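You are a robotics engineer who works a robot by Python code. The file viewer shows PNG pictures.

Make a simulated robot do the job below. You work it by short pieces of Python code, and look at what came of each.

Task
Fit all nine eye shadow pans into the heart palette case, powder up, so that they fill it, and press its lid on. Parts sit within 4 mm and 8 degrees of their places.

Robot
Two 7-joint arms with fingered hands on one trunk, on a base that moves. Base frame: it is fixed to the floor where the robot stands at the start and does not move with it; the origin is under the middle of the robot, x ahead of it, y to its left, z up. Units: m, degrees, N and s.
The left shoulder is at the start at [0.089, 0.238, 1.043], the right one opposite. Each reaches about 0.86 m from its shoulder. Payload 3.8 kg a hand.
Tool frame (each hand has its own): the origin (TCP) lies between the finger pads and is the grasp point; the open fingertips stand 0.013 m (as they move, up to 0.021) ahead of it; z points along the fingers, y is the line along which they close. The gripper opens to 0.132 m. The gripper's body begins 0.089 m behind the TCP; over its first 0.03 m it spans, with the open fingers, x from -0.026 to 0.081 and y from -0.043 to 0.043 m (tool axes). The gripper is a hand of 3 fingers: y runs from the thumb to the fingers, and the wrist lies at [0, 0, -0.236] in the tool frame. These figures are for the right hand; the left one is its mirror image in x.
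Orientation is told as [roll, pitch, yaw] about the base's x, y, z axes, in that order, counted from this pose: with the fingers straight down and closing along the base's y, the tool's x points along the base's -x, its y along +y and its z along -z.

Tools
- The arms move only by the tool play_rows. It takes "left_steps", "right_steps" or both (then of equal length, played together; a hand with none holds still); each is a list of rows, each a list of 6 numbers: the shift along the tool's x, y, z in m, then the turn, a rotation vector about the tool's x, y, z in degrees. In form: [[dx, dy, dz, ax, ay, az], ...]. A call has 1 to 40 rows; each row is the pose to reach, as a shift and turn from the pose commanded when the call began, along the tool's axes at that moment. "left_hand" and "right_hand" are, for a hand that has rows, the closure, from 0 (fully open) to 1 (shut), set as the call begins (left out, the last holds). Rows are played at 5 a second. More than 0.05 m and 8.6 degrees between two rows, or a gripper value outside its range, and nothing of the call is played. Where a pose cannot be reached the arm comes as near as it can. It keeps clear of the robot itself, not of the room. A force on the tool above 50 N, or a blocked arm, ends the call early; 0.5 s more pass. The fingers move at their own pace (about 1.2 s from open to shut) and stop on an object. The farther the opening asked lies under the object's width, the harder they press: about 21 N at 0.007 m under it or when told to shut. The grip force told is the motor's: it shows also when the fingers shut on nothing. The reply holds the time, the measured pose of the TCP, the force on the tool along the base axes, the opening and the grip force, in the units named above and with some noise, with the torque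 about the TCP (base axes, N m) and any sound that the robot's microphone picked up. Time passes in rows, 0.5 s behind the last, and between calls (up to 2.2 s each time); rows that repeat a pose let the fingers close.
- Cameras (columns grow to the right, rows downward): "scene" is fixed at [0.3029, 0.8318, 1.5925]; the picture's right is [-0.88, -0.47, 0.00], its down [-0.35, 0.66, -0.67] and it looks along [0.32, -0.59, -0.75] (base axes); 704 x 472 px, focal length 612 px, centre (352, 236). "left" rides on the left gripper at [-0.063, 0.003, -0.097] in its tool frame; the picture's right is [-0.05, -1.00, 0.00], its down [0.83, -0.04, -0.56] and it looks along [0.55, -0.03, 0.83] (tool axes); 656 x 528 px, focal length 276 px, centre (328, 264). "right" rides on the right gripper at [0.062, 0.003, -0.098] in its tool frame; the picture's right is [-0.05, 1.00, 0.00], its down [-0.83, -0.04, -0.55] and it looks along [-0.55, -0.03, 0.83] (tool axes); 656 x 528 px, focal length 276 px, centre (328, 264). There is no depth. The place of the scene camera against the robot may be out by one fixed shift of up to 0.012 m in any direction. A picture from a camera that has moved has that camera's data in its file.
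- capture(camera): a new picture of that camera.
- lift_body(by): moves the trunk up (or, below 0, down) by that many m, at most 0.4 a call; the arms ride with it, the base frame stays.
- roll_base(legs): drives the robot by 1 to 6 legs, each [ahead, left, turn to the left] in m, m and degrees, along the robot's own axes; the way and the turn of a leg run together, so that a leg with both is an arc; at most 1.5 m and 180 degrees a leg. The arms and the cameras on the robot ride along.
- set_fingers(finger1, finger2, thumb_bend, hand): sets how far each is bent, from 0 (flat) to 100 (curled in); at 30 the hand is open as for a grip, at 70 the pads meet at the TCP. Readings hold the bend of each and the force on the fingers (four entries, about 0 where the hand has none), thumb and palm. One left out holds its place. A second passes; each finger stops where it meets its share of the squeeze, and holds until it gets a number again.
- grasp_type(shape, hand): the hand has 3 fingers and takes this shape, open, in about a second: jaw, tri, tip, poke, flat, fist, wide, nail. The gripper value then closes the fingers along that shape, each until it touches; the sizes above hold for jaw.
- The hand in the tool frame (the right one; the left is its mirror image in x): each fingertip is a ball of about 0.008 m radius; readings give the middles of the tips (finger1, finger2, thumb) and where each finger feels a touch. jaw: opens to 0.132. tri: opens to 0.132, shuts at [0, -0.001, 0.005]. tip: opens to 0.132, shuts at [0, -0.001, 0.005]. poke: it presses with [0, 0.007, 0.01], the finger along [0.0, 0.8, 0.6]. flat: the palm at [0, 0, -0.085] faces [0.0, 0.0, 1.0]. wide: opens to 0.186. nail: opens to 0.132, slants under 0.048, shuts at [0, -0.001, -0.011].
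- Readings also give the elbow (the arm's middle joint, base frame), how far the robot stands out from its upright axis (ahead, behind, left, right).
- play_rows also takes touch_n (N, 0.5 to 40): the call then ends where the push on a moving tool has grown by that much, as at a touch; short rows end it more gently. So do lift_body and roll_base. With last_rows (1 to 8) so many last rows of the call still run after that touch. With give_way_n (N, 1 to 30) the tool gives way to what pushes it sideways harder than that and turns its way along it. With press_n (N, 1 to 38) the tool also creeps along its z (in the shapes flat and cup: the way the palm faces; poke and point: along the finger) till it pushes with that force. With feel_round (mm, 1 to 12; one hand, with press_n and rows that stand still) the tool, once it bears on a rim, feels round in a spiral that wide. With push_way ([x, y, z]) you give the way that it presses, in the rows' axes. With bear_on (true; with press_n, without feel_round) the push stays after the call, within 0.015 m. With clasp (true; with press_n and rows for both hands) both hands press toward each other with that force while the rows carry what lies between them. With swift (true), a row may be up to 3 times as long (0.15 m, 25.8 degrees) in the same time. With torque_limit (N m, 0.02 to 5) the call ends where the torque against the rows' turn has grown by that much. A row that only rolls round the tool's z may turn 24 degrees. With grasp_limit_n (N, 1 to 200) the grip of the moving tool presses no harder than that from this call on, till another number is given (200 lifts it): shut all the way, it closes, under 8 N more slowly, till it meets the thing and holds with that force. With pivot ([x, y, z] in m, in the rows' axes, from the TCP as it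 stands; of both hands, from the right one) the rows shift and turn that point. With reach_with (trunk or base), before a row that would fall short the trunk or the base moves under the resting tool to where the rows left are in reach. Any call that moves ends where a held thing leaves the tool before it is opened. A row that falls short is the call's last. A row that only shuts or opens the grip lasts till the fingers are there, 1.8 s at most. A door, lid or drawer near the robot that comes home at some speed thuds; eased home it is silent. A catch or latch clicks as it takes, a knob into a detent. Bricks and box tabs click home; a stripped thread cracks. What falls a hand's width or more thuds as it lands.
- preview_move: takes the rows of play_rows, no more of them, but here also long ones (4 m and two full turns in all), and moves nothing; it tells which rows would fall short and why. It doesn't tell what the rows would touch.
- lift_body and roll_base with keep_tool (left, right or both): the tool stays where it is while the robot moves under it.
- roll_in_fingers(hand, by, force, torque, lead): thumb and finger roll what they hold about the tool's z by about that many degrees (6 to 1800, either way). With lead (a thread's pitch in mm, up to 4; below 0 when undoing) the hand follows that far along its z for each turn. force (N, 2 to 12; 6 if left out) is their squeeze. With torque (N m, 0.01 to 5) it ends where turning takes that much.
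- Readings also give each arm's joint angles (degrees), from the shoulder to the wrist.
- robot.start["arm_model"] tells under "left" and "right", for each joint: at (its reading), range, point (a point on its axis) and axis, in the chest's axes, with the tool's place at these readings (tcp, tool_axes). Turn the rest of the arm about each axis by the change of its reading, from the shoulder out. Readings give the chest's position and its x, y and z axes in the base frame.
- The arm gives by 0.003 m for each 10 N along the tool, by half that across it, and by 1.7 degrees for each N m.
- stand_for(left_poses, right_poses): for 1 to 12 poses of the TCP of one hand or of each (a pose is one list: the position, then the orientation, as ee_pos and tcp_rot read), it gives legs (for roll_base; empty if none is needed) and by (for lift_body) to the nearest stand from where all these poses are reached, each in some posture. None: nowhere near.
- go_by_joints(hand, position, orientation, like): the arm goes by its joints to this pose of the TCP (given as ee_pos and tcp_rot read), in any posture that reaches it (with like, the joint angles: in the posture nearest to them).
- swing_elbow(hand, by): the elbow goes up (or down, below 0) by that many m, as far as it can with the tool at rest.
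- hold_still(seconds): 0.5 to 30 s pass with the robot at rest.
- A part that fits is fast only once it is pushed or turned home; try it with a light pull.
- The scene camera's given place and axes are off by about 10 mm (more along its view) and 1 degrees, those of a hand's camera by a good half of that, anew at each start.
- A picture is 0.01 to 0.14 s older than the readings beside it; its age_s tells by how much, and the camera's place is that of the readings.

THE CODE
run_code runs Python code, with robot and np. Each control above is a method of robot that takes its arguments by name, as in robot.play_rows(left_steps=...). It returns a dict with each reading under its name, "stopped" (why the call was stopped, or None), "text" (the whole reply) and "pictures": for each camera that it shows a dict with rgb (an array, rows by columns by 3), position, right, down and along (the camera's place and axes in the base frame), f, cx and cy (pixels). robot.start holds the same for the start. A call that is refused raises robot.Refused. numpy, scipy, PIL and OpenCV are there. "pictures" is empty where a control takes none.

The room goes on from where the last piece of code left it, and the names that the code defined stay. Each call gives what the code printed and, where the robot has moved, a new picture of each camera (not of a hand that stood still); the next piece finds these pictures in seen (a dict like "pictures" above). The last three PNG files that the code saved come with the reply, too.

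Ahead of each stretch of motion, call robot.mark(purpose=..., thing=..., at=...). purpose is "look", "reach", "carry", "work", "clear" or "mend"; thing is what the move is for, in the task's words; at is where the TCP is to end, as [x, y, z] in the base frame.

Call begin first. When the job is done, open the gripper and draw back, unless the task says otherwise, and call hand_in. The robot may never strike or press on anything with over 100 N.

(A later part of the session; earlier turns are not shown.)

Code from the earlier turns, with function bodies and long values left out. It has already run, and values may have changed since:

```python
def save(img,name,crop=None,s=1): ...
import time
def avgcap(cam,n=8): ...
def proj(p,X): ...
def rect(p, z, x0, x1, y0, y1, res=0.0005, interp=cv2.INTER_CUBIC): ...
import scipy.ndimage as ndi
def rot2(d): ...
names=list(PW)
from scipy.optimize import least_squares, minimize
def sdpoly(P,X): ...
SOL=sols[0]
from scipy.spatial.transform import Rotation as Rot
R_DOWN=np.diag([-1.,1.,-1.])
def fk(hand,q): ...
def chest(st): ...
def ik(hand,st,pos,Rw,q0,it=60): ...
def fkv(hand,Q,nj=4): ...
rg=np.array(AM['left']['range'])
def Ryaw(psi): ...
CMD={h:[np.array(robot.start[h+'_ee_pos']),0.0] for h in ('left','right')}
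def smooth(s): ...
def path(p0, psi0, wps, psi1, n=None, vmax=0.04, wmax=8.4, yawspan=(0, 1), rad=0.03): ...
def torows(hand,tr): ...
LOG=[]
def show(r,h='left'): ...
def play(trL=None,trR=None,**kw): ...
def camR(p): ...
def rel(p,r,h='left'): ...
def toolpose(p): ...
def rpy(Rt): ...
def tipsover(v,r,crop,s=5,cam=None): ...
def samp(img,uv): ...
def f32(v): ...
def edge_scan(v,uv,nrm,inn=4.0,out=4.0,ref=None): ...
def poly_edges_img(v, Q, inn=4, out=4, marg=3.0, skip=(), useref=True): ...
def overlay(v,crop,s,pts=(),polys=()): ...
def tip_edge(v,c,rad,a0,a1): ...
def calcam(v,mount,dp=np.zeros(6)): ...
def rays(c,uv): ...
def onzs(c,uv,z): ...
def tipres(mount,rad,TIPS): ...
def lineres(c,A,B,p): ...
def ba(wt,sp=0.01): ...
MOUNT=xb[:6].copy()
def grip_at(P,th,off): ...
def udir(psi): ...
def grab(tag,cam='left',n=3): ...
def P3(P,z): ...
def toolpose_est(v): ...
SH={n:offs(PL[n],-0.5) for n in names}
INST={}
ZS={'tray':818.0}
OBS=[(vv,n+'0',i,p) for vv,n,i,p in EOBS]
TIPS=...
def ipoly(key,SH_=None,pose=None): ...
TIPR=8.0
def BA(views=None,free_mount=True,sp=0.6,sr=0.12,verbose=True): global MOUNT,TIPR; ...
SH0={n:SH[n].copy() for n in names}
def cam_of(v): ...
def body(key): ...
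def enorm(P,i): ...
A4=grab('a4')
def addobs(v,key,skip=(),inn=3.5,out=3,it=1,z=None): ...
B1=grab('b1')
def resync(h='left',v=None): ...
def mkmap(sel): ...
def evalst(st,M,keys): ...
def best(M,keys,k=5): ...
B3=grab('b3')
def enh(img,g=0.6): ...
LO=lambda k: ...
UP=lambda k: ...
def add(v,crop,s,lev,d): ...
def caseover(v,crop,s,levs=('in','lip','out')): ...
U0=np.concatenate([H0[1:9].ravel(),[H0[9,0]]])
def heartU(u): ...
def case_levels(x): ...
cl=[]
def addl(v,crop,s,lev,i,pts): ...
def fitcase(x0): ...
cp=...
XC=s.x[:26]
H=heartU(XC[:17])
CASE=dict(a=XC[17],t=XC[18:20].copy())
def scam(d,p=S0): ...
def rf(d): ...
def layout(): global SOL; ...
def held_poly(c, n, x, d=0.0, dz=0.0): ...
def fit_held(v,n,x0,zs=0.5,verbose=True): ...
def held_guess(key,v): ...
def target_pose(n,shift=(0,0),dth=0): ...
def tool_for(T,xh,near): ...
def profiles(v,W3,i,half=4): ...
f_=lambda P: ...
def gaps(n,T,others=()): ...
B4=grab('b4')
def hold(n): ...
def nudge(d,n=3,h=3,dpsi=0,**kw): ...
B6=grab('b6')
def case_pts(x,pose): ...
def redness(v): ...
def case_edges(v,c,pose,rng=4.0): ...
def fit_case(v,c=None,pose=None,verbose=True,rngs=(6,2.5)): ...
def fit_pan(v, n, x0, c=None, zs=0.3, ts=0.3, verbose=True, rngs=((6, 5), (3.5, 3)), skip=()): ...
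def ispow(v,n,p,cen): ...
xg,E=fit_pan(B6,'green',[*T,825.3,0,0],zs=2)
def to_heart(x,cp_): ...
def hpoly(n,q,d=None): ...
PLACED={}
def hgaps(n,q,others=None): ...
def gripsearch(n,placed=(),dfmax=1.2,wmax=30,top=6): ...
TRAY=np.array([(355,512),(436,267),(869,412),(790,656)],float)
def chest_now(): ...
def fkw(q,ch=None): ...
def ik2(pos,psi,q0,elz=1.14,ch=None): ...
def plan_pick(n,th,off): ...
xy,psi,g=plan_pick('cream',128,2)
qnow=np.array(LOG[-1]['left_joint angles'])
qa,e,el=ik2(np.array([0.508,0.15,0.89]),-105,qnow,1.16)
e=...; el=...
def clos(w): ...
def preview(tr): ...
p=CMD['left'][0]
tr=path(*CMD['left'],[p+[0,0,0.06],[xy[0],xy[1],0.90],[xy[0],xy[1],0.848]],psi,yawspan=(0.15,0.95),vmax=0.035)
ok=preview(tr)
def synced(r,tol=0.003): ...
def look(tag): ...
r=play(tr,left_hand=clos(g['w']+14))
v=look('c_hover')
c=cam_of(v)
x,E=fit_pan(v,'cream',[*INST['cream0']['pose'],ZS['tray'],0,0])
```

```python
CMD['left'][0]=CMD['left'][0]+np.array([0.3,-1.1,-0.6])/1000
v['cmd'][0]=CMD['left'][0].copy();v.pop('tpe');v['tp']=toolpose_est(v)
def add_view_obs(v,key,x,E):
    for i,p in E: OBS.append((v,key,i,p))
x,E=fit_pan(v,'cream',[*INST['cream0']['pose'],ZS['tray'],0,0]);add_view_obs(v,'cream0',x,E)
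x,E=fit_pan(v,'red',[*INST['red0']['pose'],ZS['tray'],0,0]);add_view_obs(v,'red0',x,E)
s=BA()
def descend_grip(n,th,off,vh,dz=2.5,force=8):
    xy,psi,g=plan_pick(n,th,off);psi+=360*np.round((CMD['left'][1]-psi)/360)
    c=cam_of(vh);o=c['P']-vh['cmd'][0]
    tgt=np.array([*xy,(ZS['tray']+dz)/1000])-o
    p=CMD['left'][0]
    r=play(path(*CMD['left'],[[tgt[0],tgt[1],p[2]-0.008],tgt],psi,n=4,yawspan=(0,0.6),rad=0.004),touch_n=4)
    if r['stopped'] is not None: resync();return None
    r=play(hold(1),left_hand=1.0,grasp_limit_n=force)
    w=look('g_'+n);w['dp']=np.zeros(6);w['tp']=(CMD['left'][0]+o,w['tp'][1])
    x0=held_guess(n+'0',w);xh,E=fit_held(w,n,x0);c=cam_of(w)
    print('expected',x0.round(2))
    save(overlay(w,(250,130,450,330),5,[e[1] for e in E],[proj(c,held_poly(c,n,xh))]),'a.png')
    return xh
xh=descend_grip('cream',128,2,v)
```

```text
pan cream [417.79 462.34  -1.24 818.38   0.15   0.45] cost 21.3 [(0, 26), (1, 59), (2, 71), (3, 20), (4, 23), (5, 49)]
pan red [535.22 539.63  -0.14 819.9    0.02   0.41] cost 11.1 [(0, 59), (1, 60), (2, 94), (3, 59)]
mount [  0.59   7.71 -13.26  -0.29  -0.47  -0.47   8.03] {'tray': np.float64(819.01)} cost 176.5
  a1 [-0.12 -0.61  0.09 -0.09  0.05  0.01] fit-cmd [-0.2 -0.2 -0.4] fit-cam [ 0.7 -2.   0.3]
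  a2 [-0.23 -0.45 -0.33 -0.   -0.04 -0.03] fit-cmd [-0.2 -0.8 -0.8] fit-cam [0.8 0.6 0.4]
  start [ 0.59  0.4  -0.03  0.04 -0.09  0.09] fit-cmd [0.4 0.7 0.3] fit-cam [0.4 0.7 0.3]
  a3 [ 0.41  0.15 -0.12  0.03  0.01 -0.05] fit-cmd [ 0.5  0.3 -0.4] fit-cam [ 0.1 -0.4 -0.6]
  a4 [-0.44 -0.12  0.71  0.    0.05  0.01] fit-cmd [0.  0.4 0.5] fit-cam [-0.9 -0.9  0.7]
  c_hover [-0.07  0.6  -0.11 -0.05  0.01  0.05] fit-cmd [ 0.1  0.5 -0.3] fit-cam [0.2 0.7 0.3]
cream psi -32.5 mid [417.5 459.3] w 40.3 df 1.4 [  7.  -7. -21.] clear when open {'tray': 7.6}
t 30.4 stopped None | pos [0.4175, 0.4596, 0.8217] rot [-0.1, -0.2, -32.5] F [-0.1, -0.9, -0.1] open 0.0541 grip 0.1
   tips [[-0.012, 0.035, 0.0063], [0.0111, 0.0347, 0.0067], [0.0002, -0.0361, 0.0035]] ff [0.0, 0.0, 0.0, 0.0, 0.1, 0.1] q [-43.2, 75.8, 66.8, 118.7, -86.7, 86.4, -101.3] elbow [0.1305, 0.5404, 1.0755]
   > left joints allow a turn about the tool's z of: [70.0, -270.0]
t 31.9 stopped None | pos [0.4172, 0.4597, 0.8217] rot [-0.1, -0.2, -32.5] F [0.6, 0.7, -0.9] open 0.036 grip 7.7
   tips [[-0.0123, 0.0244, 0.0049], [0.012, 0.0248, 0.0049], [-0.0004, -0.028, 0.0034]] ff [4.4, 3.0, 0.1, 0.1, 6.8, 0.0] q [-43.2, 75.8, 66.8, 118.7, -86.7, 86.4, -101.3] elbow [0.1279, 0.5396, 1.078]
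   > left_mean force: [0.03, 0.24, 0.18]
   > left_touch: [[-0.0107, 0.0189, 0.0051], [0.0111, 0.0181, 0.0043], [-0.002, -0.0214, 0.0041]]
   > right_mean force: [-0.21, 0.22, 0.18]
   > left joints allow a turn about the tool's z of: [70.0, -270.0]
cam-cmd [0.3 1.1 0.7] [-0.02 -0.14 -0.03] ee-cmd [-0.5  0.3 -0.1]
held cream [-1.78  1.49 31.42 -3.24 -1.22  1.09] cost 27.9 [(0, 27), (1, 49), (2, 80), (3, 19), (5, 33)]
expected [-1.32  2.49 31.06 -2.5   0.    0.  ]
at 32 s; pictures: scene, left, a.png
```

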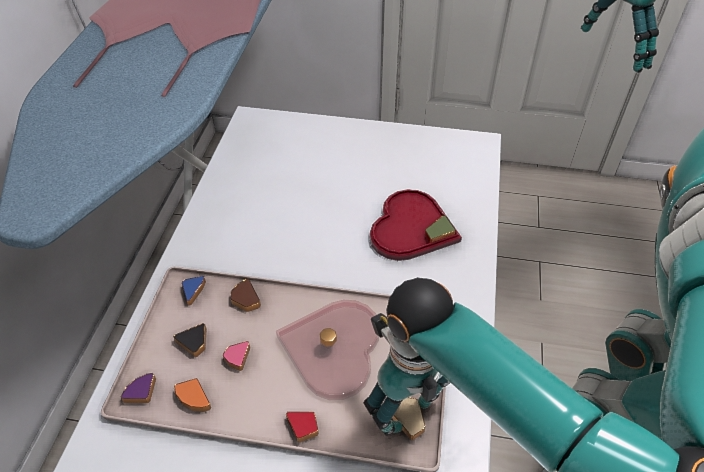

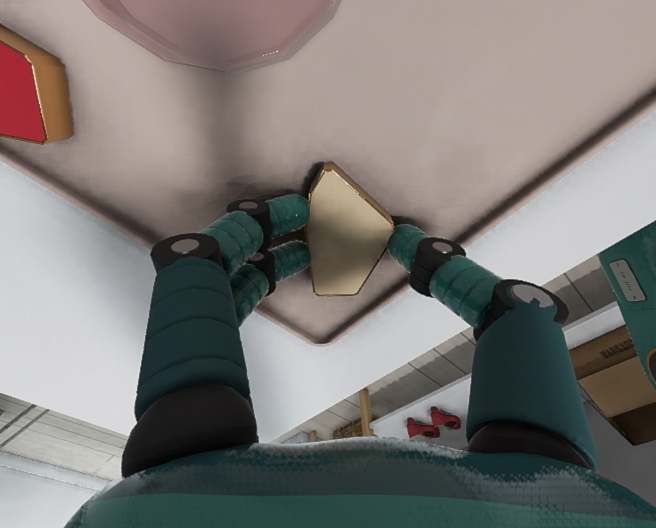

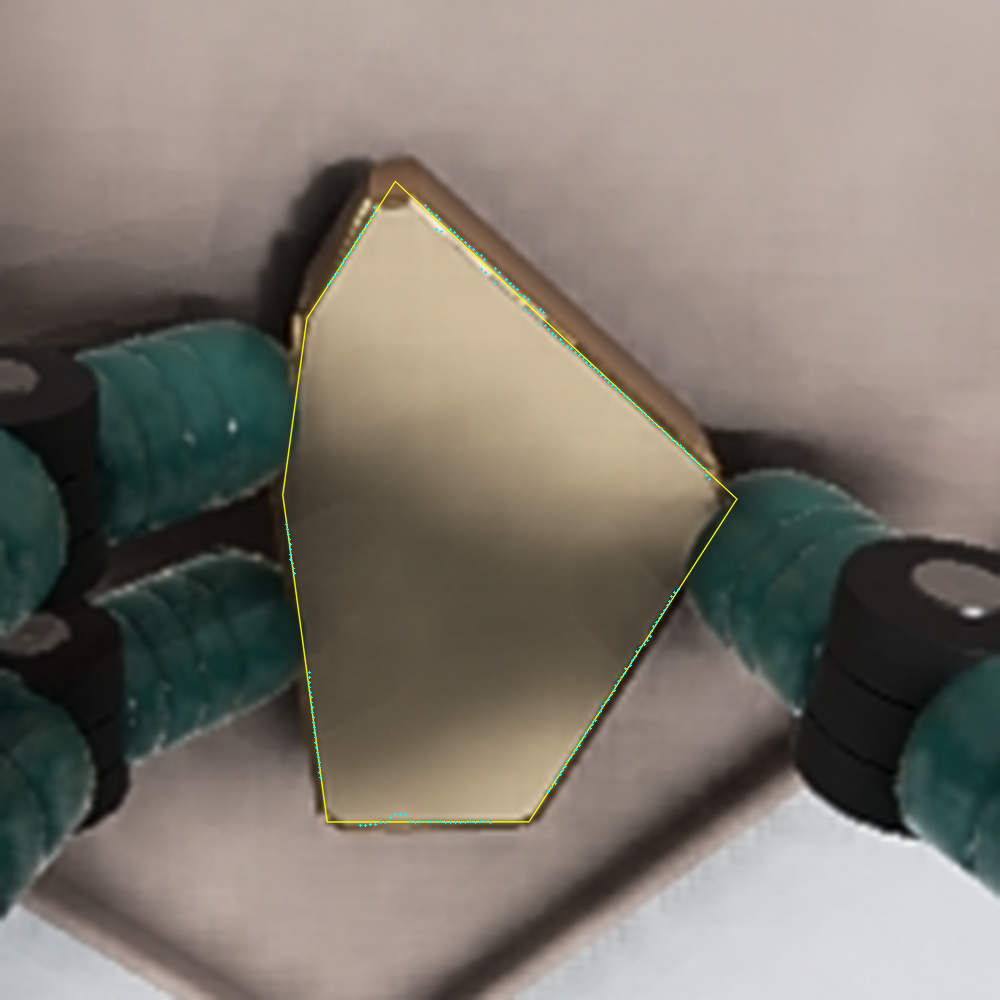

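```python
def carry(n,xh,near,zh=0.852,shift=(0,0),zc=0.885,via=None,go=True):
    T=target_pose(n,shift);xy,psi=tool_for(T,xh,near);p=CMD['left'][0]
    wps=[[p[0],p[1],zc]]+(via or [])+[[*xy,zc],[*xy,zh]]
    tr=path(*CMD['left'],wps,psi,yawspan=(0.12,0.92),vmax=0.035)
    print('to',xy,psi)
    if preview(tr) and go:
        robot.mark(purpose='carry',thing=n+' eye shadow pan',at=[*map(float,xy),0.83])
        r=play(tr);synced(r);return look('h_'+n)
def world_poly(n,q,cp_,z,d=0.0): return P3(hpoly(n,q,d)@rot2(cp_[2]).T+cp_[:2],z/1000)
ZS['case']=825.5
def survey(v,n=None,xh=None,update=True,crop=None,s=3,name='a.png',zs=0.3):
    c=cam_of(v);cp_,Ec=fit_case(v);pts=[e[2] for e in Ec];polys=[proj(c,case_pts(XC,cp_)['in'])];res={}
    for m,q in PLACED.items():
        if m==n: continue
        x,E=fit_pan(v,m,[*(rot2(cp_[2])@q[:2]+cp_[:2]),q[2]+cp_[2],ZS['case'],0,0],zs=zs,ts=0.1,rngs=((4,3),(3,2.5)),verbose=False)
        if x is not None:
            qn=to_heart(x,cp_);res[m]=qn;print(' ',m,'z %.1f'%x[3],'moved',(qn-q).round(1),[(i,len(p)) for i,p in E]);pts+=[e[1] for e in E]
        polys.append(proj(c,world_poly(m,q,cp_,ZS['case'])))
    qh=None
    if n:
        xh,E=fit_held(v,n,xh);pts+=[e[1] for e in E];W=held_poly(c,n,xh);polys.append(proj(c,W))
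        Ry=c['R']@R_DOWN.T;ce=c['P']*1000+Ry@[xh[0],xh[1],xh[3]]
        qh=to_heart(np.array([ce[0],ce[1],xh[2]+rpy(c['R'])[2]]),cp_);qh[2]+=360*np.round((SOL[n][0]-qh[2])/360)
        print('held at',qh.round(2),'ztop %.1f'%ce[2],'nominal',SOL[n][1].round(1),round(SOL[n][0],1));print('  gaps',hgaps(n,qh))
    allp=np.vstack(polys);lo=np.clip(allp.min(0)-25,0,None).astype(int);hi=np.minimum(allp.max(0)+25,[656,528]).astype(int)
    w=dict(v);w['rgb']=enh(v['rgb'],0.75)
    save(overlay(w,crop or (*lo,*hi),s,pts,polys),name)
    return dict(cp=cp_,res=res,qh=qh,xh=xh,v=v)
v=carry('cream',xh,44,shift=(1.5,-1.5))
if v: sv=survey(v,'cream',xh,zs=2)
```

```text
to [0.54953603 0.1766471 ] 43.43435596209145
16 rows: every row is in reach
t 35.4 stopped None | pos [0.5492, 0.1773, 0.852] rot [0.0, 0.1, 43.3] F [0.8, 0.1, -0.5] open 0.0356 grip 7.8
   tips [[-0.0123, 0.0244, 0.0049], [0.012, 0.0248, 0.0049], [0.0006, -0.0276, 0.004]] ff [4.3, 2.9, 0.1, 0.0, 6.7, 0.1] q [-46.1, 129.0, 73.0, 108.1, -74.2, 75.3, 12.7] elbow [0.3771, 0.4127, 1.1545]
   > left_touch: [[-0.0111, 0.0191, 0.0051], [0.0112, 0.0185, 0.0045], [-0.0018, -0.0205, 0.004]]
   > left joints allow a turn about the tool's z of: [180.0, -160.0]
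cam-cmd [1.4 0.2 0.1] [-0.05  0.15 -0.12] ee-cmd [-0.3  0.7  0. ]
h_cream case [482.9  125.25   5.69] cost 19.3 n 10
  green z 830.2 moved [1.7 1.7 1.9] [(0, 39), (2, 46), (3, 48)]
held cream [-1.63  1.49 31.94 -3.04 -0.5   0.62] cost 11.8 [(0, 27), (1, 46), (2, 80), (3, 19), (5, 32)]
held at [69.47 44.92 69.56] ztop 849.0 nominal [70.  45.5] 69.1
  gaps [(0, 'green', [-0.3, -0.5, -0.6]), (3, 'wall', [0.3, 0.3, 0.2]), (4, 'wall', [0.4, 0.4, 0.5]), (5, 'wall', [0.5, 0.6, 0.8])]
at 35 s; pictures: scene, left, a.png
```

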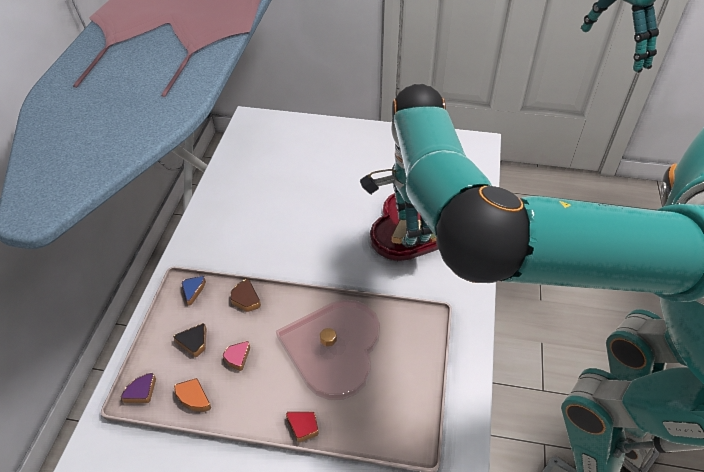

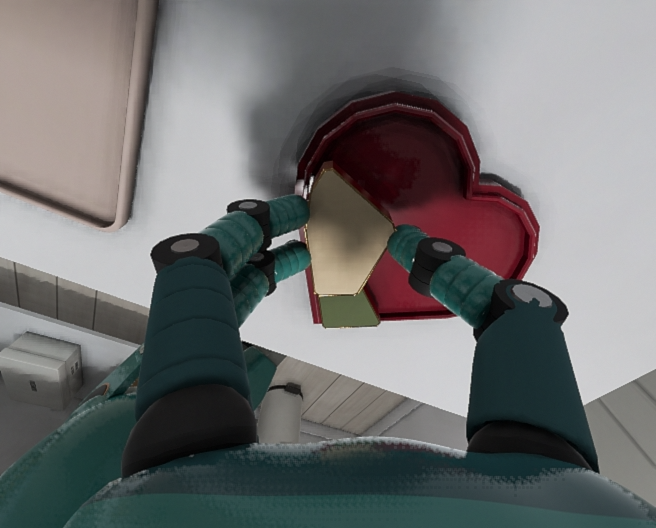

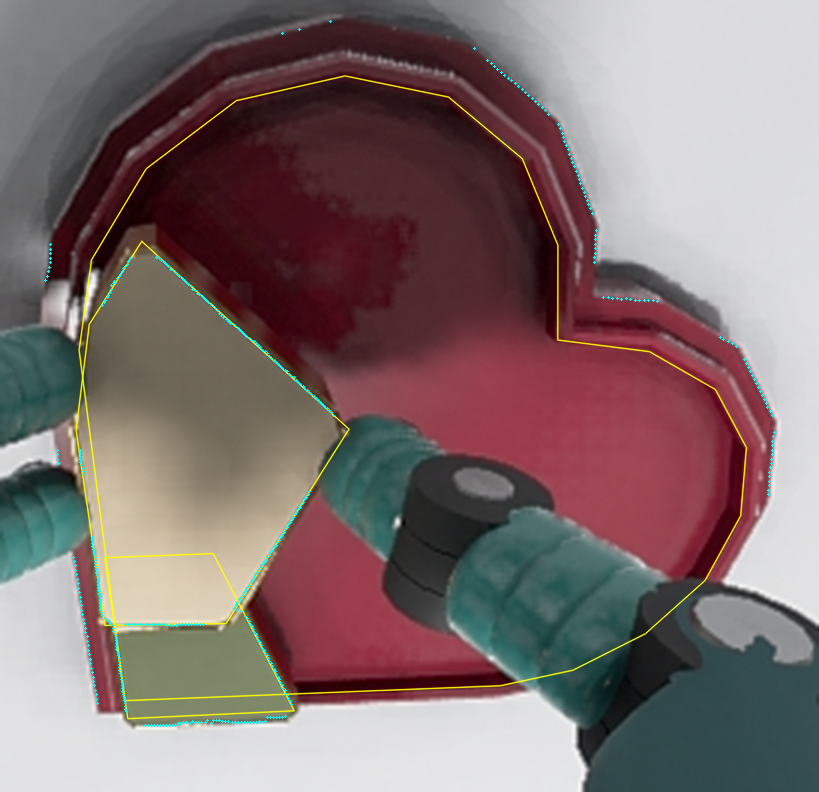

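```python
HC=v
save(enh(HC['rgb'],0.55),'a.png',(285,80,545,240),6)
save(enh(HC['rgb'],0.6),'b.png',(285,190,545,340),6)
S2,_=avgcap('scene',3)
```

```text
at 35 s; pictures: a.png, b.png
```

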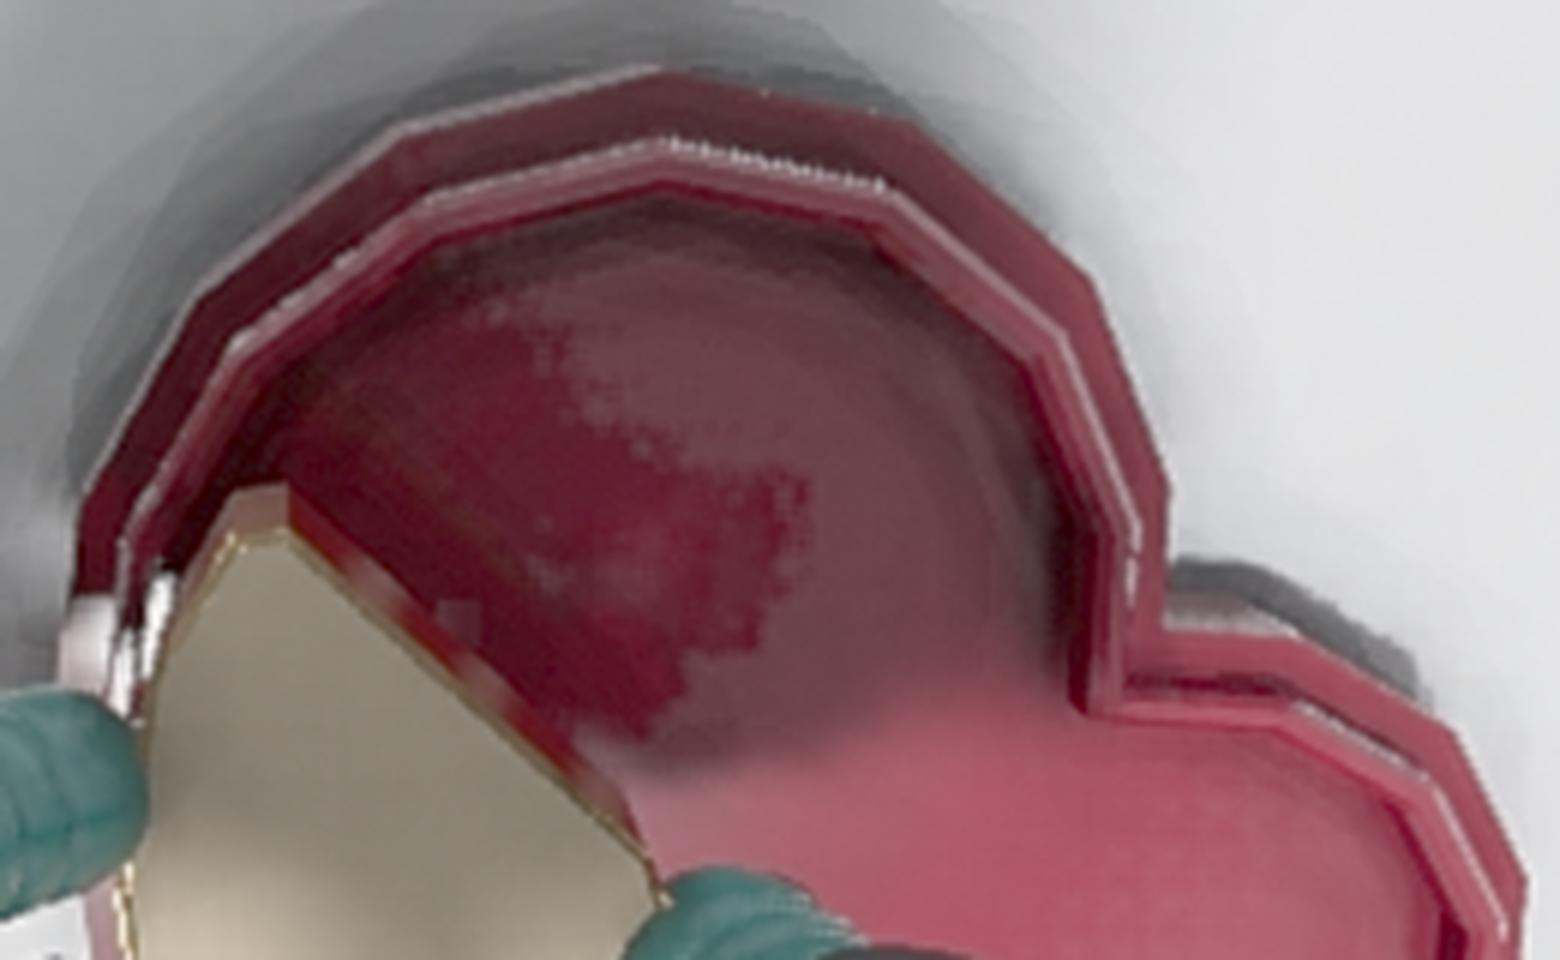

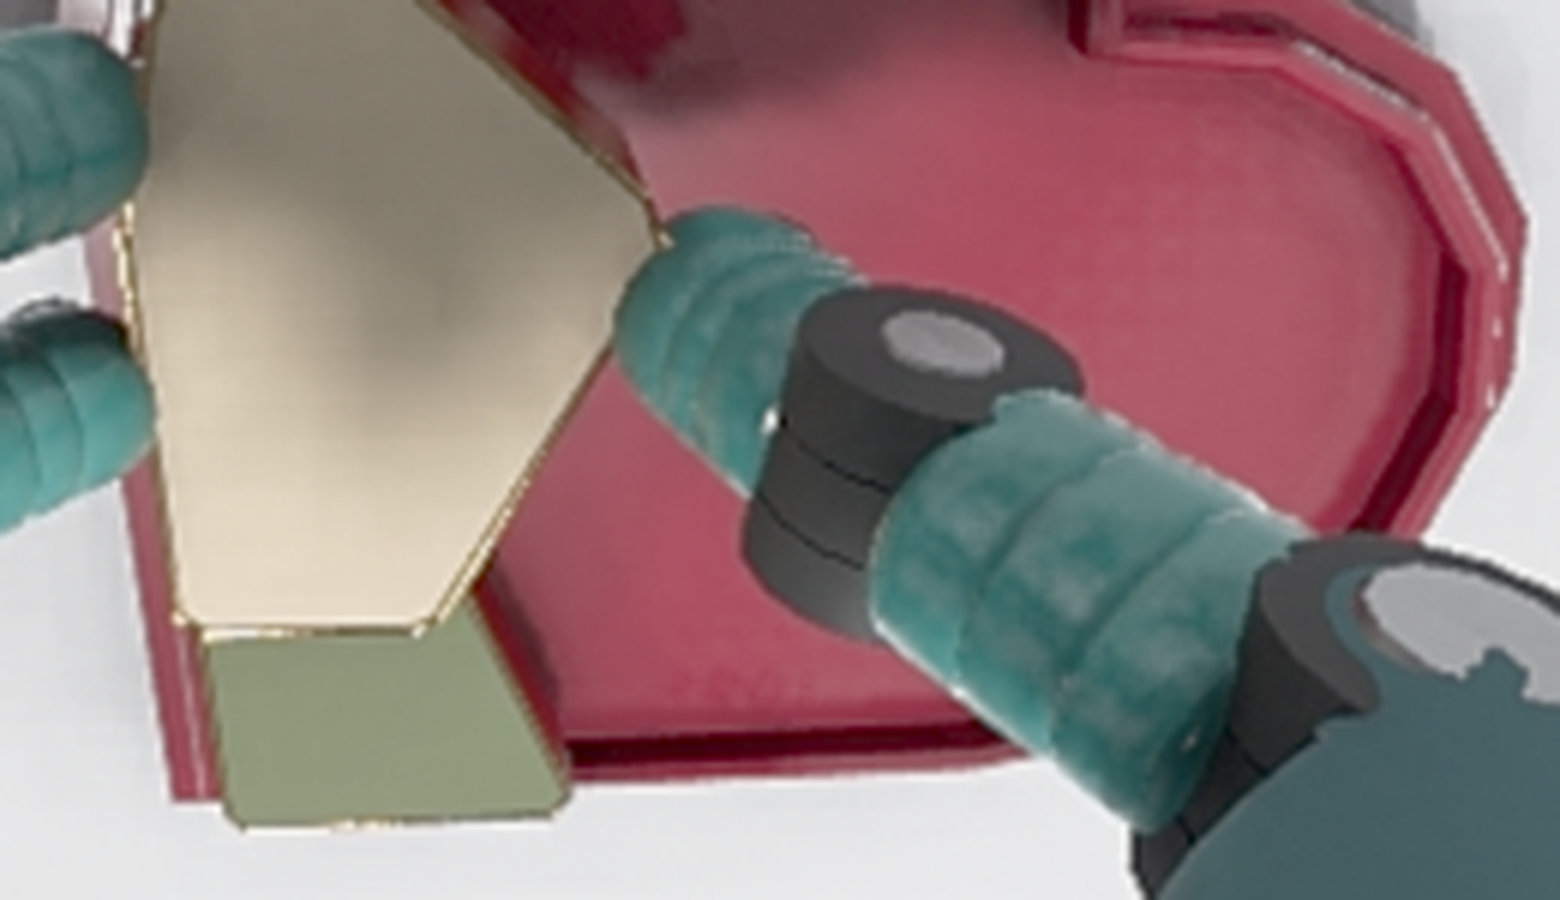

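```python
add(HC,(285,80),6,'out',{9:(1165,632),UP(7):(1170,487),UP(6):(1088,273),UP(5):(908,122),UP(4):(660,72),UP(3):(400,138),UP(2):(200,302),UP(1):(80,515),LO(7):(1290,640),LO(6):(1453,732),LO(5):(1528,880)})
add(HC,(285,80),6,'in',{9:(1088,712),UP(7):(1100,535),UP(6):(1028,360),UP(5):(875,230),UP(4):(665,185),UP(3):(440,240),LO(7):(1272,728),LO(6):(1405,805),LO(5):(1468,925)})
add(HC,(285,80),6,'lip',{UP(7):(1141,525),UP(6):(1067,337),UP(5):(893,186),UP(4):(662,140),UP(3):(425,198),UP(2):(228,345)})
add(HC,(285,190),6,'out',{0:(172,800),LO(4):(1510,385)}); add(HC,(285,190),6,'in',{LO(4):(1455,410)})
addl(HC,(285,190),6,'floor',0,[(580,741),(960,724)]);addl(HC,(285,190),6,'in',0,[(580,765),(980,750)]);addl(HC,(285,190),6,'lip',0,[(585,783),(950,768)])
cp=[c_ for c_ in cp if not (c_[0] is A4 and c_[2]==LO(7))]
CE=[]
for w in (B1,B3,B4,B6,HC):
    p_,E=fit_case(w,verbose=False);CE+=[(w,l,i,q_) for l,i,q_ in E]
INST['greenC']=dict(name='green',pose=xg[:3].copy(),z='case')
for w in (B6,HC):
    x,E=fit_pan(w,'green',[*xg[:3],826.5,0,0],zs=1,ts=0.1);add_view_obs(w,'greenC',x,E)
def JBA(sp=0.6,sr=0.1,verbose=True,maxn=25):
    global MOUNT,TIPR,XC,H
    obs=OBS;keys=sorted({o[1] for o in obs}); ns=sorted({INST[k]['name'] for k in keys}); zs=sorted({INST[k]['z'] for k in keys})
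    vs=list({id(o[0]):o[0] for o in obs+cp+cl+CE}.values())
    x0=np.concatenate([MOUNT,[TIPR],XC,[ZS[z] for z in zs]]+[SH[n].ravel() for n in ns]+[INST[k]['pose'] for k in keys]+[w.get('dp',np.zeros(6)) for w in vs])
    def unp(x):
        k=33;Z=dict(zip(zs,x[k:k+len(zs)]));k+=len(zs);S={}
        for n in ns: m=len(SH[n]);S[n]=x[k:k+2*m].reshape(-1,2);k+=2*m
        Po={}
        for kk in keys: Po[kk]=x[k:k+3];k+=3
        return Z,S,Po,x[k:].reshape(-1,6)
    sub=lambda p:p[::max(1,len(p)//12)]
    ob2=[(a,b,c_,sub(d)) for a,b,c_,d in obs];ce2=[(a,b,c_,sub(d)) for a,b,c_,d in CE]
    def rf(x):
        Z,S,Po,dp=unp(x);cs={id(w):calcam(w,x[:6],dp[i]) for i,w in enumerate(vs)};L=case_levels(x[7:33])
        W={k:P3(ipoly(k,S,Po[k]),Z[INST[k]['z']]/1000) for k in keys}
        out=[lineres(cs[id(vv)],W[k][i],W[k][(i+1)%len(W[k])],p)*np.sqrt(min(1,4/len(p)))/0.3 for vv,k,i,p in ob2]
        out+=[(proj(cs[id(v_)],L[l][i])-q)/0.7 for v_,l,i,q in cp]+[lineres(cs[id(v_)],L[l][i],L[l][(i+1)%18],q[None])/0.5 for v_,l,i,q in cl]
        out+=[lineres(cs[id(v_)],L[l][i],L[l][(i+1)%18],q)*np.sqrt(min(1,(5 if i in(0,17) else 2)/len(q)))/0.35 for v_,l,i,q in ce2]
        return np.concatenate(out+[tipres(x[:6],x[6],TIPS)/0.35,x[3:6]/1.0,x[:3]/8,(dp[:,:3]/sp).ravel(),(dp[:,3:]/sr).ravel(),(x[7:24]-U0)/4]+[(S[n]-SH0[n]).ravel()/2.0 for n in ns])
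    s=least_squares(rf,x0,loss='soft_l1',x_scale='jac',max_nfev=maxn);Z,S,Po,dp=unp(s.x)
    MOUNT=s.x[:6].copy();TIPR=s.x[6];XC=s.x[7:33].copy();ZS.update(Z);SH.update(S);H=heartU(XC[:17]);CASE.update(a=XC[17],t=XC[18:20].copy())
    for k in keys: INST[k]['pose']=Po[k].copy()
    for w,d in zip(vs,dp): w['dp']=d.copy()
    print('mount',s.x[:7].round(2),{k:round(float(z),2) for k,z in Z.items()},'cost',round(s.cost,1));print(H[:10].round(1).tolist());print(XC[17:].round(2))
    for w,d in zip(vs,dp):
        c=calcam(w,MOUNT,d);print(' ',w['tag'],d.round(2),'fit-cmd',((c['P']-w['cmd'][0])*1000).round(1))
    return s
t0=time.time();s=JBA();print(time.time()-t0)
PLACED['green']=to_heart(INST['greenC']['pose'],np.array([*CASE['t'],CASE['a']]));print(PLACED,hgaps('green',PLACED['green']))
sv=survey(HC,'cream',sv['xh'],zs=0.3)
```

```text
pan green [507.59 131.84 201.55 826.91  -0.07   0.05] cost 13.6 [(0, 88), (1, 32), (2, 80), (3, 81)]
pan green [511.08 133.93 203.62 829.74  -0.02  -0.03] cost 62.8 [(0, 40), (2, 46), (3, 47)]
mount [  0.73   7.99 -13.42  -0.21  -0.35  -0.5    8.  ] {'case': 827.41, 'tray': 818.84} cost 292.4
[[0.0, 0.0], [63.4, -64.1], [77.7, -72.7], [94.6, -75.2], [111.0, -70.9], [124.4, -60.9], [133.0, -46.4], [135.5, -29.7], [131.2, -13.2], [121.5, 0.0]]
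[  5.84 480.67 125.1    3.2    7.28 818.43 814.72 813.86 803.56]
  a1 [-0.11 -0.42 -0.03 -0.06  0.04  0.01] fit-cmd [-0.2  0.  -0.5]
  a2 [-0.   -0.32 -0.22  0.01 -0.06 -0.02] fit-cmd [ 0.1 -0.6 -0.7]
  start [ 0.44  0.55  0.    0.04 -0.05  0.05] fit-cmd [0.2 0.8 0.3]
  a3 [ 0.79  0.14 -0.18  0.07  0.03 -0.01] fit-cmd [ 0.9  0.3 -0.4]
  a4 [ 0.07 -0.06  0.67  0.03  0.05  0.08] fit-cmd [0.6 0.4 0.5]
  c_hover [-0.05  0.69 -0.31 -0.03  0.01  0.06] fit-cmd [ 0.2  0.6 -0.5]
  b6 [ 0.46  0.43  0.25 -0.    0.02  0.03] fit-cmd [ 0.6 -0.3  0.2]
  h_cream [-1.92  0.11  0.12 -0.03 -0.08 -0.06] fit-cmd [-1.7  0.3  0.1]
  b3 [-0.2  -0.64  0.67 -0.02  0.   -0.02] fit-cmd [ 0.2 -1.2  0.6]
  b1 [ 0.29  0.21 -0.49  0.02 -0.03 -0.02] fit-cmd [ 0.4  0.2 -0.4]
  g_green [-0.29 -0.41  0.03 -0.04  0.05  0.04] fit-cmd [-0.1 -0.8  0.4]
  b4 [-0.43 -0.19 -0.24 -0.03  0.01 -0.02] fit-cmd [-0.5 -0.8 -0.7]
27.393999576568604
{'green': array([ 27.91654212,   4.27416684, 196.11230373])} [(2, 'wall', [-0.4, -0.1, 0.3]), (3, 'wall', [0.5, 0.7, 1.0])]
h_cream case [480.67 125.08   5.81] cost 4.3 n 10
  green z 828.6 moved [0.5 0.8 1.8] [(0, 40), (2, 45), (3, 47)]
held cream [-1.59  1.53 32.03 -2.9  -0.32  0.43] cost 12.4 [(0, 27), (1, 46), (2, 80), (3, 19), (5, 32)]
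held at [69.91 45.06 69.46] ztop 849.2 nominal [70.  45.5] 69.1
  gaps [(0, 'green', [0.1, -0.1, -0.3]), (3, 'wall', [0.4, 0.3, 0.3]), (4, 'wall', [0.4, 0.5, 0.6]), (5, 'wall', [0.6, 0.7, 0.9])]
at 35 s; pictures: a.png
```

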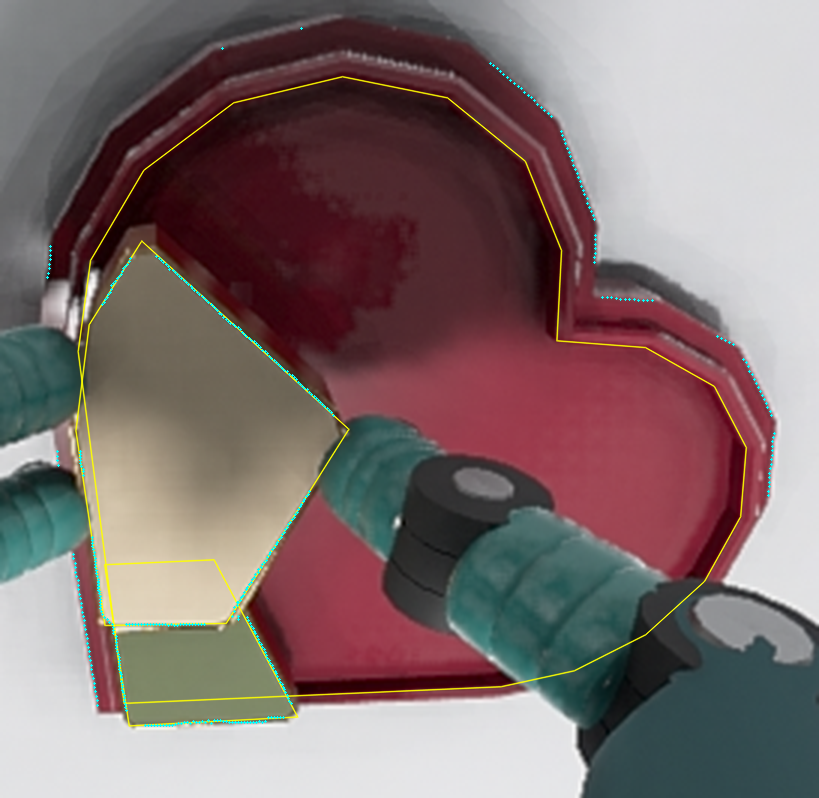

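```python
def snug(n,want,q0=None,others=None):
    # want: {edge index: (what, gap)}
    others=PLACED if others is None else others
    q0=np.array([*SOL[n][1],SOL[n][0]]) if q0 is None else np.array(q0,float)
    def rf(q):
        Pw=hpoly(n,q);out=[]
        for i,(k,gp) in want.items():
            a,b=Pw[i],Pw[(i+1)%len(Pw)];L=np.linalg.norm(b-a);X=np.array([a+(b-a)*min(4/L,0.35),b+(a-b)*min(4/L,0.35)])
            d=(-sdpoly(H,X) if k=='wall' else sdpoly(hpoly(k,others[k]),X))-gp
            out.append(np.where(d<0,d*2,d))
        return np.concatenate(out+[(q-q0)*[0.1,0.1,0.1]])
    return least_squares(rf,q0).x
def move_held(sv,n,qt,z=None,rows=None,h=0,**kw):
    # move so that the held pan goes from its measured place to qt (heart frame); z: true TCP height (m)
    cp_,qh,v=sv['cp'],sv['qh'],sv['v'];c=cam_of(v)
    dpsi=(qt[2]-qh[2]+180)%360-180;cw=rot2(cp_[2])@qh[:2]+cp_[:2];tw=rot2(cp_[2])@np.asarray(qt[:2])+cp_[:2]
    P=c['P'][:2]*1000;Pn=tw+rot2(dpsi)@(P-cw)
    p0,y0=v['cmd'];tgt=p0.copy();tgt[:2]+=(Pn-P)/1000
    if z is not None: tgt[2]=z-(c['P'][2]-p0[2])
    return tgt,y0+dpsi
def lower(tgt,psi,hi=0.008,vmax=0.005,**kw):
    p=CMD['left'][0]
    tr=path(*CMD['left'],[[tgt[0],tgt[1],p[2]-hi],tgt],psi,vmax=vmax,yawspan=(0,0.45),rad=0.003)
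    r=play(tr,**kw)
    if r['stopped'] is not None: resync()
    return r
def slide(tgt,psi,n=3,h=3,**kw):
    p,y=CMD['left'];print('slide',((tgt-p)*1000).round(2),round(psi-y,2))
    return nudge((tgt-p)*1000,n,h,psi-y,**kw)
qs=snug('cream',{0:('green',0.2),3:('wall',0.2),4:('wall',0.2),5:('wall',0.2)});print(qs,hgaps('cream',qs))
qi=qs+[3,-1.2,0];print(hgaps('cream',qi))
tgt,psi=move_held(sv,'cream',qi,0.8315)
r=lower(tgt,psi,touch_n=3)
v=look('l_cream');sv=survey(v,'cream',sv['xh'],s=4)
```

```text
[70.0139999  45.52342042 68.77190453] [(0, 'green', [0.6, 0.3, 0.0]), (3, 'wall', [0.2, 0.1, 0.1]), (4, 'wall', [0.3, 0.3, 0.3]), (5, 'wall', [0.4, 0.3, 0.3])]
[(0, 'green', [1.9, 1.6, 1.3]), (3, 'wall', [1.8, 1.8, 1.7]), (4, 'wall', [2.9, 2.9, 2.9]), (5, 'wall', [3.3, 3.3, 3.3])]
t 37.0 stopped None | pos [0.5526, 0.1761, 0.8324] rot [-0.1, 0.2, 42.7] F [0.2, -1.2, 0.5] open 0.0356 grip 8.1
   tips [[-0.0123, 0.0244, 0.0049], [0.012, 0.0248, 0.0049], [0.0006, -0.0276, 0.004]] ff [5.9, 2.7, 0.1, 0.1, 6.8, 0.1] q [-47.7, 130.4, 71.4, 107.5, -75.4, 72.2, 12.2] elbow [0.3822, 0.4097, 1.1536]
   > left_touch: [[-0.0118, 0.0213, 0.0075], [0.0113, 0.0184, 0.0048], [-0.0018, -0.0207, 0.0049]]
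   > left joints allow a turn about the tool's z of: [180.0, -160.0]
cam-cmd [-0.1 -0.6  1.4] [-0.1   0.01 -0.15] ee-cmd [-0.1 -0.1  1. ]
l_cream case [481.42 126.46   5.97] cost 31.3 n 10
  green z 827.7 moved [ 0.7  0.2 -0.6] [(0, 53), (1, 31), (2, 47), (3, 52)]
held cream [-1.58  1.52 32.02 -2.84 -0.27  0.34] cost 10.5 [(0, 27), (1, 46), (2, 80), (3, 19), (5, 32)]
held at [73.82 42.16 68.69] ztop 829.1 nominal [70.  45.5] 69.1
  gaps [(0, 'green', [1.0, 0.7, 1.1]), (3, 'wall', [4.1, 4.0, 4.0])]
at 37 s; pictures: scene, left, a.png
```

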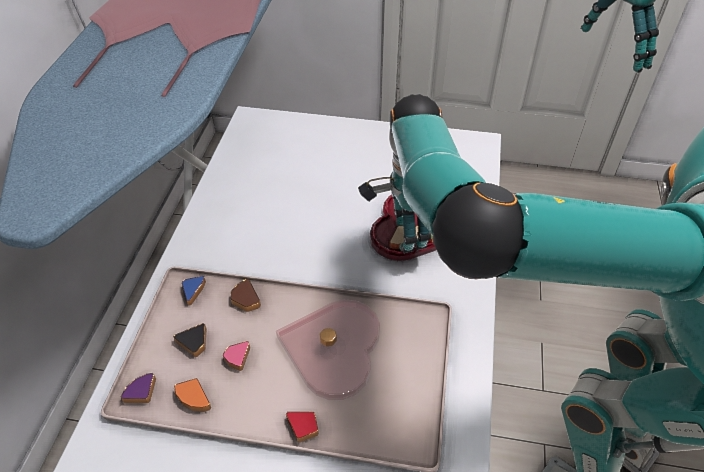

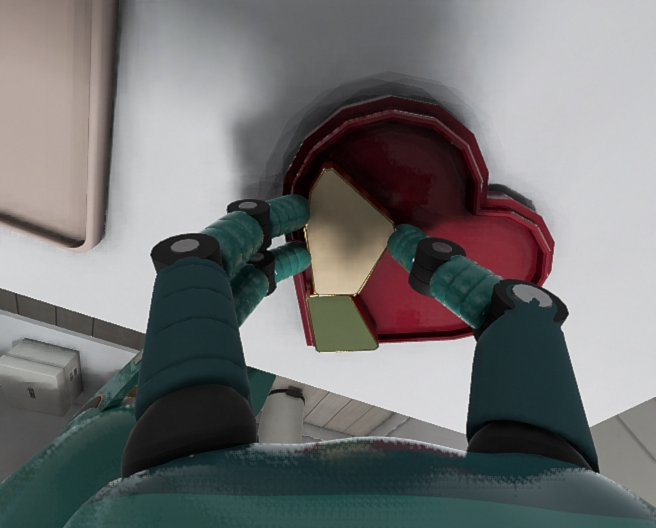

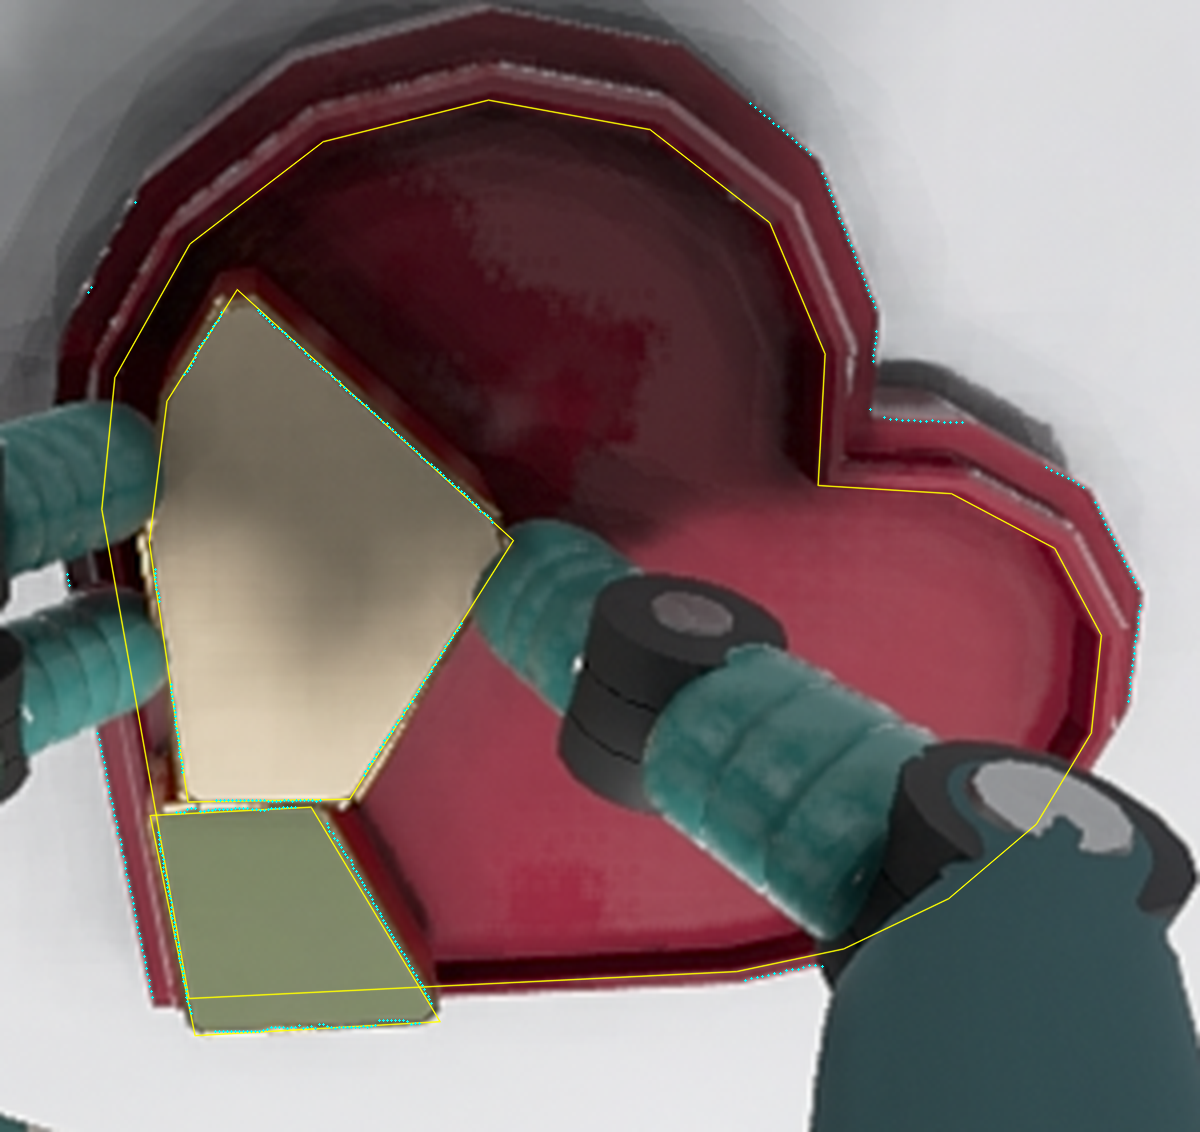

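```python
def case_edges(v,c,pose,rng=4.0):
    L=case_pts(XC,pose);out=[];s=np.arange(-rng-2,rng+2.01,0.1);Hh,Ww=v['rgb'].shape[:2]
    I=f32(v)
    for i in range(18):
        a,b=L['out'][i],L['out'][(i+1)%18];e=(b-a)/np.linalg.norm(b-a);n=np.array([e[1],-e[0],0])
        m=(a+b)/2-c['position']; tanv=(m@n)/(-m[2])
        lev='out'
        if tanv>1.25: lev='lip'
        elif tanv>0.9: continue
        a,b=L[lev][i],L[lev][(i+1)%18]
        if min((a-c['position'])@c['along'],(b-c['position'])@c['along'])<0.02: continue
        ua,ub=proj(c,a),proj(c,b);Lp=np.linalg.norm(ub-ua)
        if Lp<7 or Lp>900: continue
        d=(ub-ua)/Lp;nn=np.array([d[1],-d[0]])
        if nn@(proj(c,(a+b)/2+0.002*n)-proj(c,(a+b)/2))<0: nn=-nn
        uv=ua+np.arange(2.5,Lp-2.5,1.5)[:,None]*d
        uv=uv[(uv[:,0]>6)&(uv[:,0]<Ww-6)&(uv[:,1]>6)&(uv[:,1]<Hh-6)]
        if len(uv)<2: continue
        pr=samp(I,uv[:,None,:]+s[None,:,None]*nn);red=(pr[...,0]-pr[...,1])/(pr[...,0]+pr[...,1]+6)
        g=ndi.gaussian_filter1d(np.log(pr[...,1]+25)-1.0*red,5,axis=1,order=1)
        k=g[:,20:-20].argmax(1)+20;ix=np.arange(len(uv))
        g2=ndi.gaussian_filter1d(pr[...,1],5,axis=1,order=1)
        k=np.array([kk-7+np.argmax(g2[j,kk-7:kk+8]) for j,kk in enumerate(k)]);k=np.clip(k,16,len(s)-19)
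        rin=red[ix,k-14];rout=red[ix,k+18];gout=pr[ix,k+18,1];gin=pr[ix,k-14,1]
        ok=(rin>0.15)&(rout<rin*0.55)&(rout>-0.04)&(gout>gin*1.3)&(gout>18)&(k>21)&(k<len(s)-22)
        if ok.sum()>=3: out.append((lev,i,(uv+s[k][:,None]*nn)[ok]))
    return out
def fit_case(v,c=None,pose=None,verbose=True,rngs=(7,2.5),sz=1.0):
    c=c or cam_of(v);p0=np.array([*CASE['t'],CASE['a'],0.0]) if pose is None else np.array([*pose,0.0]);p=p0.copy()
    def up(dz): c2=dict(c);c2['position']=c['position']+[0,0,dz/1000];return c2
    for rg_ in rngs:
        E=case_edges(v,up(p[3]),p,rg_)
        def rf(y):
            L=case_pts(XC,y);c2=up(y[3]);return np.concatenate([lineres(c2,L[l][i],L[l][(i+1)%18],q)*np.sqrt(min(1,(10 if i in(0,17) else 4)/len(q)))/0.4 for l,i,q in E]+[(y-p0)/[10,10,10,sz]])
        s=least_squares(rf,p,loss='soft_l1');p=s.x
    if 'tp' in v: v['dp']=v.get('dp',np.zeros(6))+[0,0,p[3],0,0,0]
    if verbose: print(v['tag'],'case',p.round(2),'cost',round(s.cost,1),'edges',[i for l,i,q in E])
    return p[:3],E
_survey=survey
def survey(v,n=None,xh=None,**kw):
    fit_case(v,verbose=False); c=cam_of(v);print('tool-cmd',((c['P']-v['cmd'][0])*1000).round(1))
    return _survey(v,n,xh,**kw)
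LC=v
sv0=survey(HC,'cream',sv['xh'],name='b.png')
sv=survey(LC,'cream',sv['xh'],s=4)
# static check on the tray rim
for w in (HC,LC):
    c=cam_of(w);b=(0.42,0.60,0.25,0.34);im=rect(c,0.811,*b,0.0002)
    g=im.astype(float).mean(2);col=[np.argmin(ndi.gaussian_filter1d(g[:,u-10:u+10].mean(1),3)[100:420])+100 for u in (250,450,650)]
    print(w['tag'],[round(b[3]*1000-x*0.2,1) for x in col])
    save(im,'c.png' if w is LC else 'b.png')
```

```text
tool-cmd [-1.7  0.3 -0.2]
h_cream case [480.7  125.28   5.76  -0.  ] cost 8.8 edges [5, 6, 7, 8, 9, 10, 11, 12, 13, 14, 15, 16, 17]
  green z 828.2 moved [0.4 0.6 2. ] [(0, 39), (2, 45), (3, 47)]
held cream [-1.57  1.53 32.04 -2.85 -0.27  0.38] cost 12.3 [(0, 27), (1, 46), (2, 80), (3, 19), (5, 32)]
held at [69.84 44.94 69.52] ztop 849.0 nominal [70.  45.5] 69.1
  gaps [(0, 'green', [-0.1, -0.3, -0.5]), (3, 'wall', [0.5, 0.4, 0.4]), (4, 'wall', [0.5, 0.6, 0.6]), (5, 'wall', [0.6, 0.8, 0.9])]
tool-cmd [-0.1 -0.2  1. ]
l_cream case [481.52 126.65   5.81   0.  ] cost 8.4 edges [1, 5, 6, 7, 8, 9, 10, 11, 12, 13, 14, 15, 16, 17]
  green z 828.0 moved [ 0.6  0.  -0.4] [(0, 53), (1, 31), (2, 47), (3, 52)]
held cream [-1.57  1.52 32.02 -2.82 -0.27  0.32] cost 10.0 [(0, 27), (1, 46), (2, 80), (3, 19), (5, 32)]
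held at [73.58 42.19 68.86] ztop 829.5 nominal [70.  45.5] 69.1
  gaps [(0, 'green', [0.8, 0.6, 1.0]), (3, 'wall', [4.0, 3.9, 3.9]), (4, 'wall', [4.9, 5.0, 5.0])]
h_cream [np.float64(266.8), np.float64(280.2), np.float64(320.0)]
l_cream [np.float64(320.0), np.float64(280.2), np.float64(320.0)]
at 37 s; pictures: a.png, b.png, c.png
```

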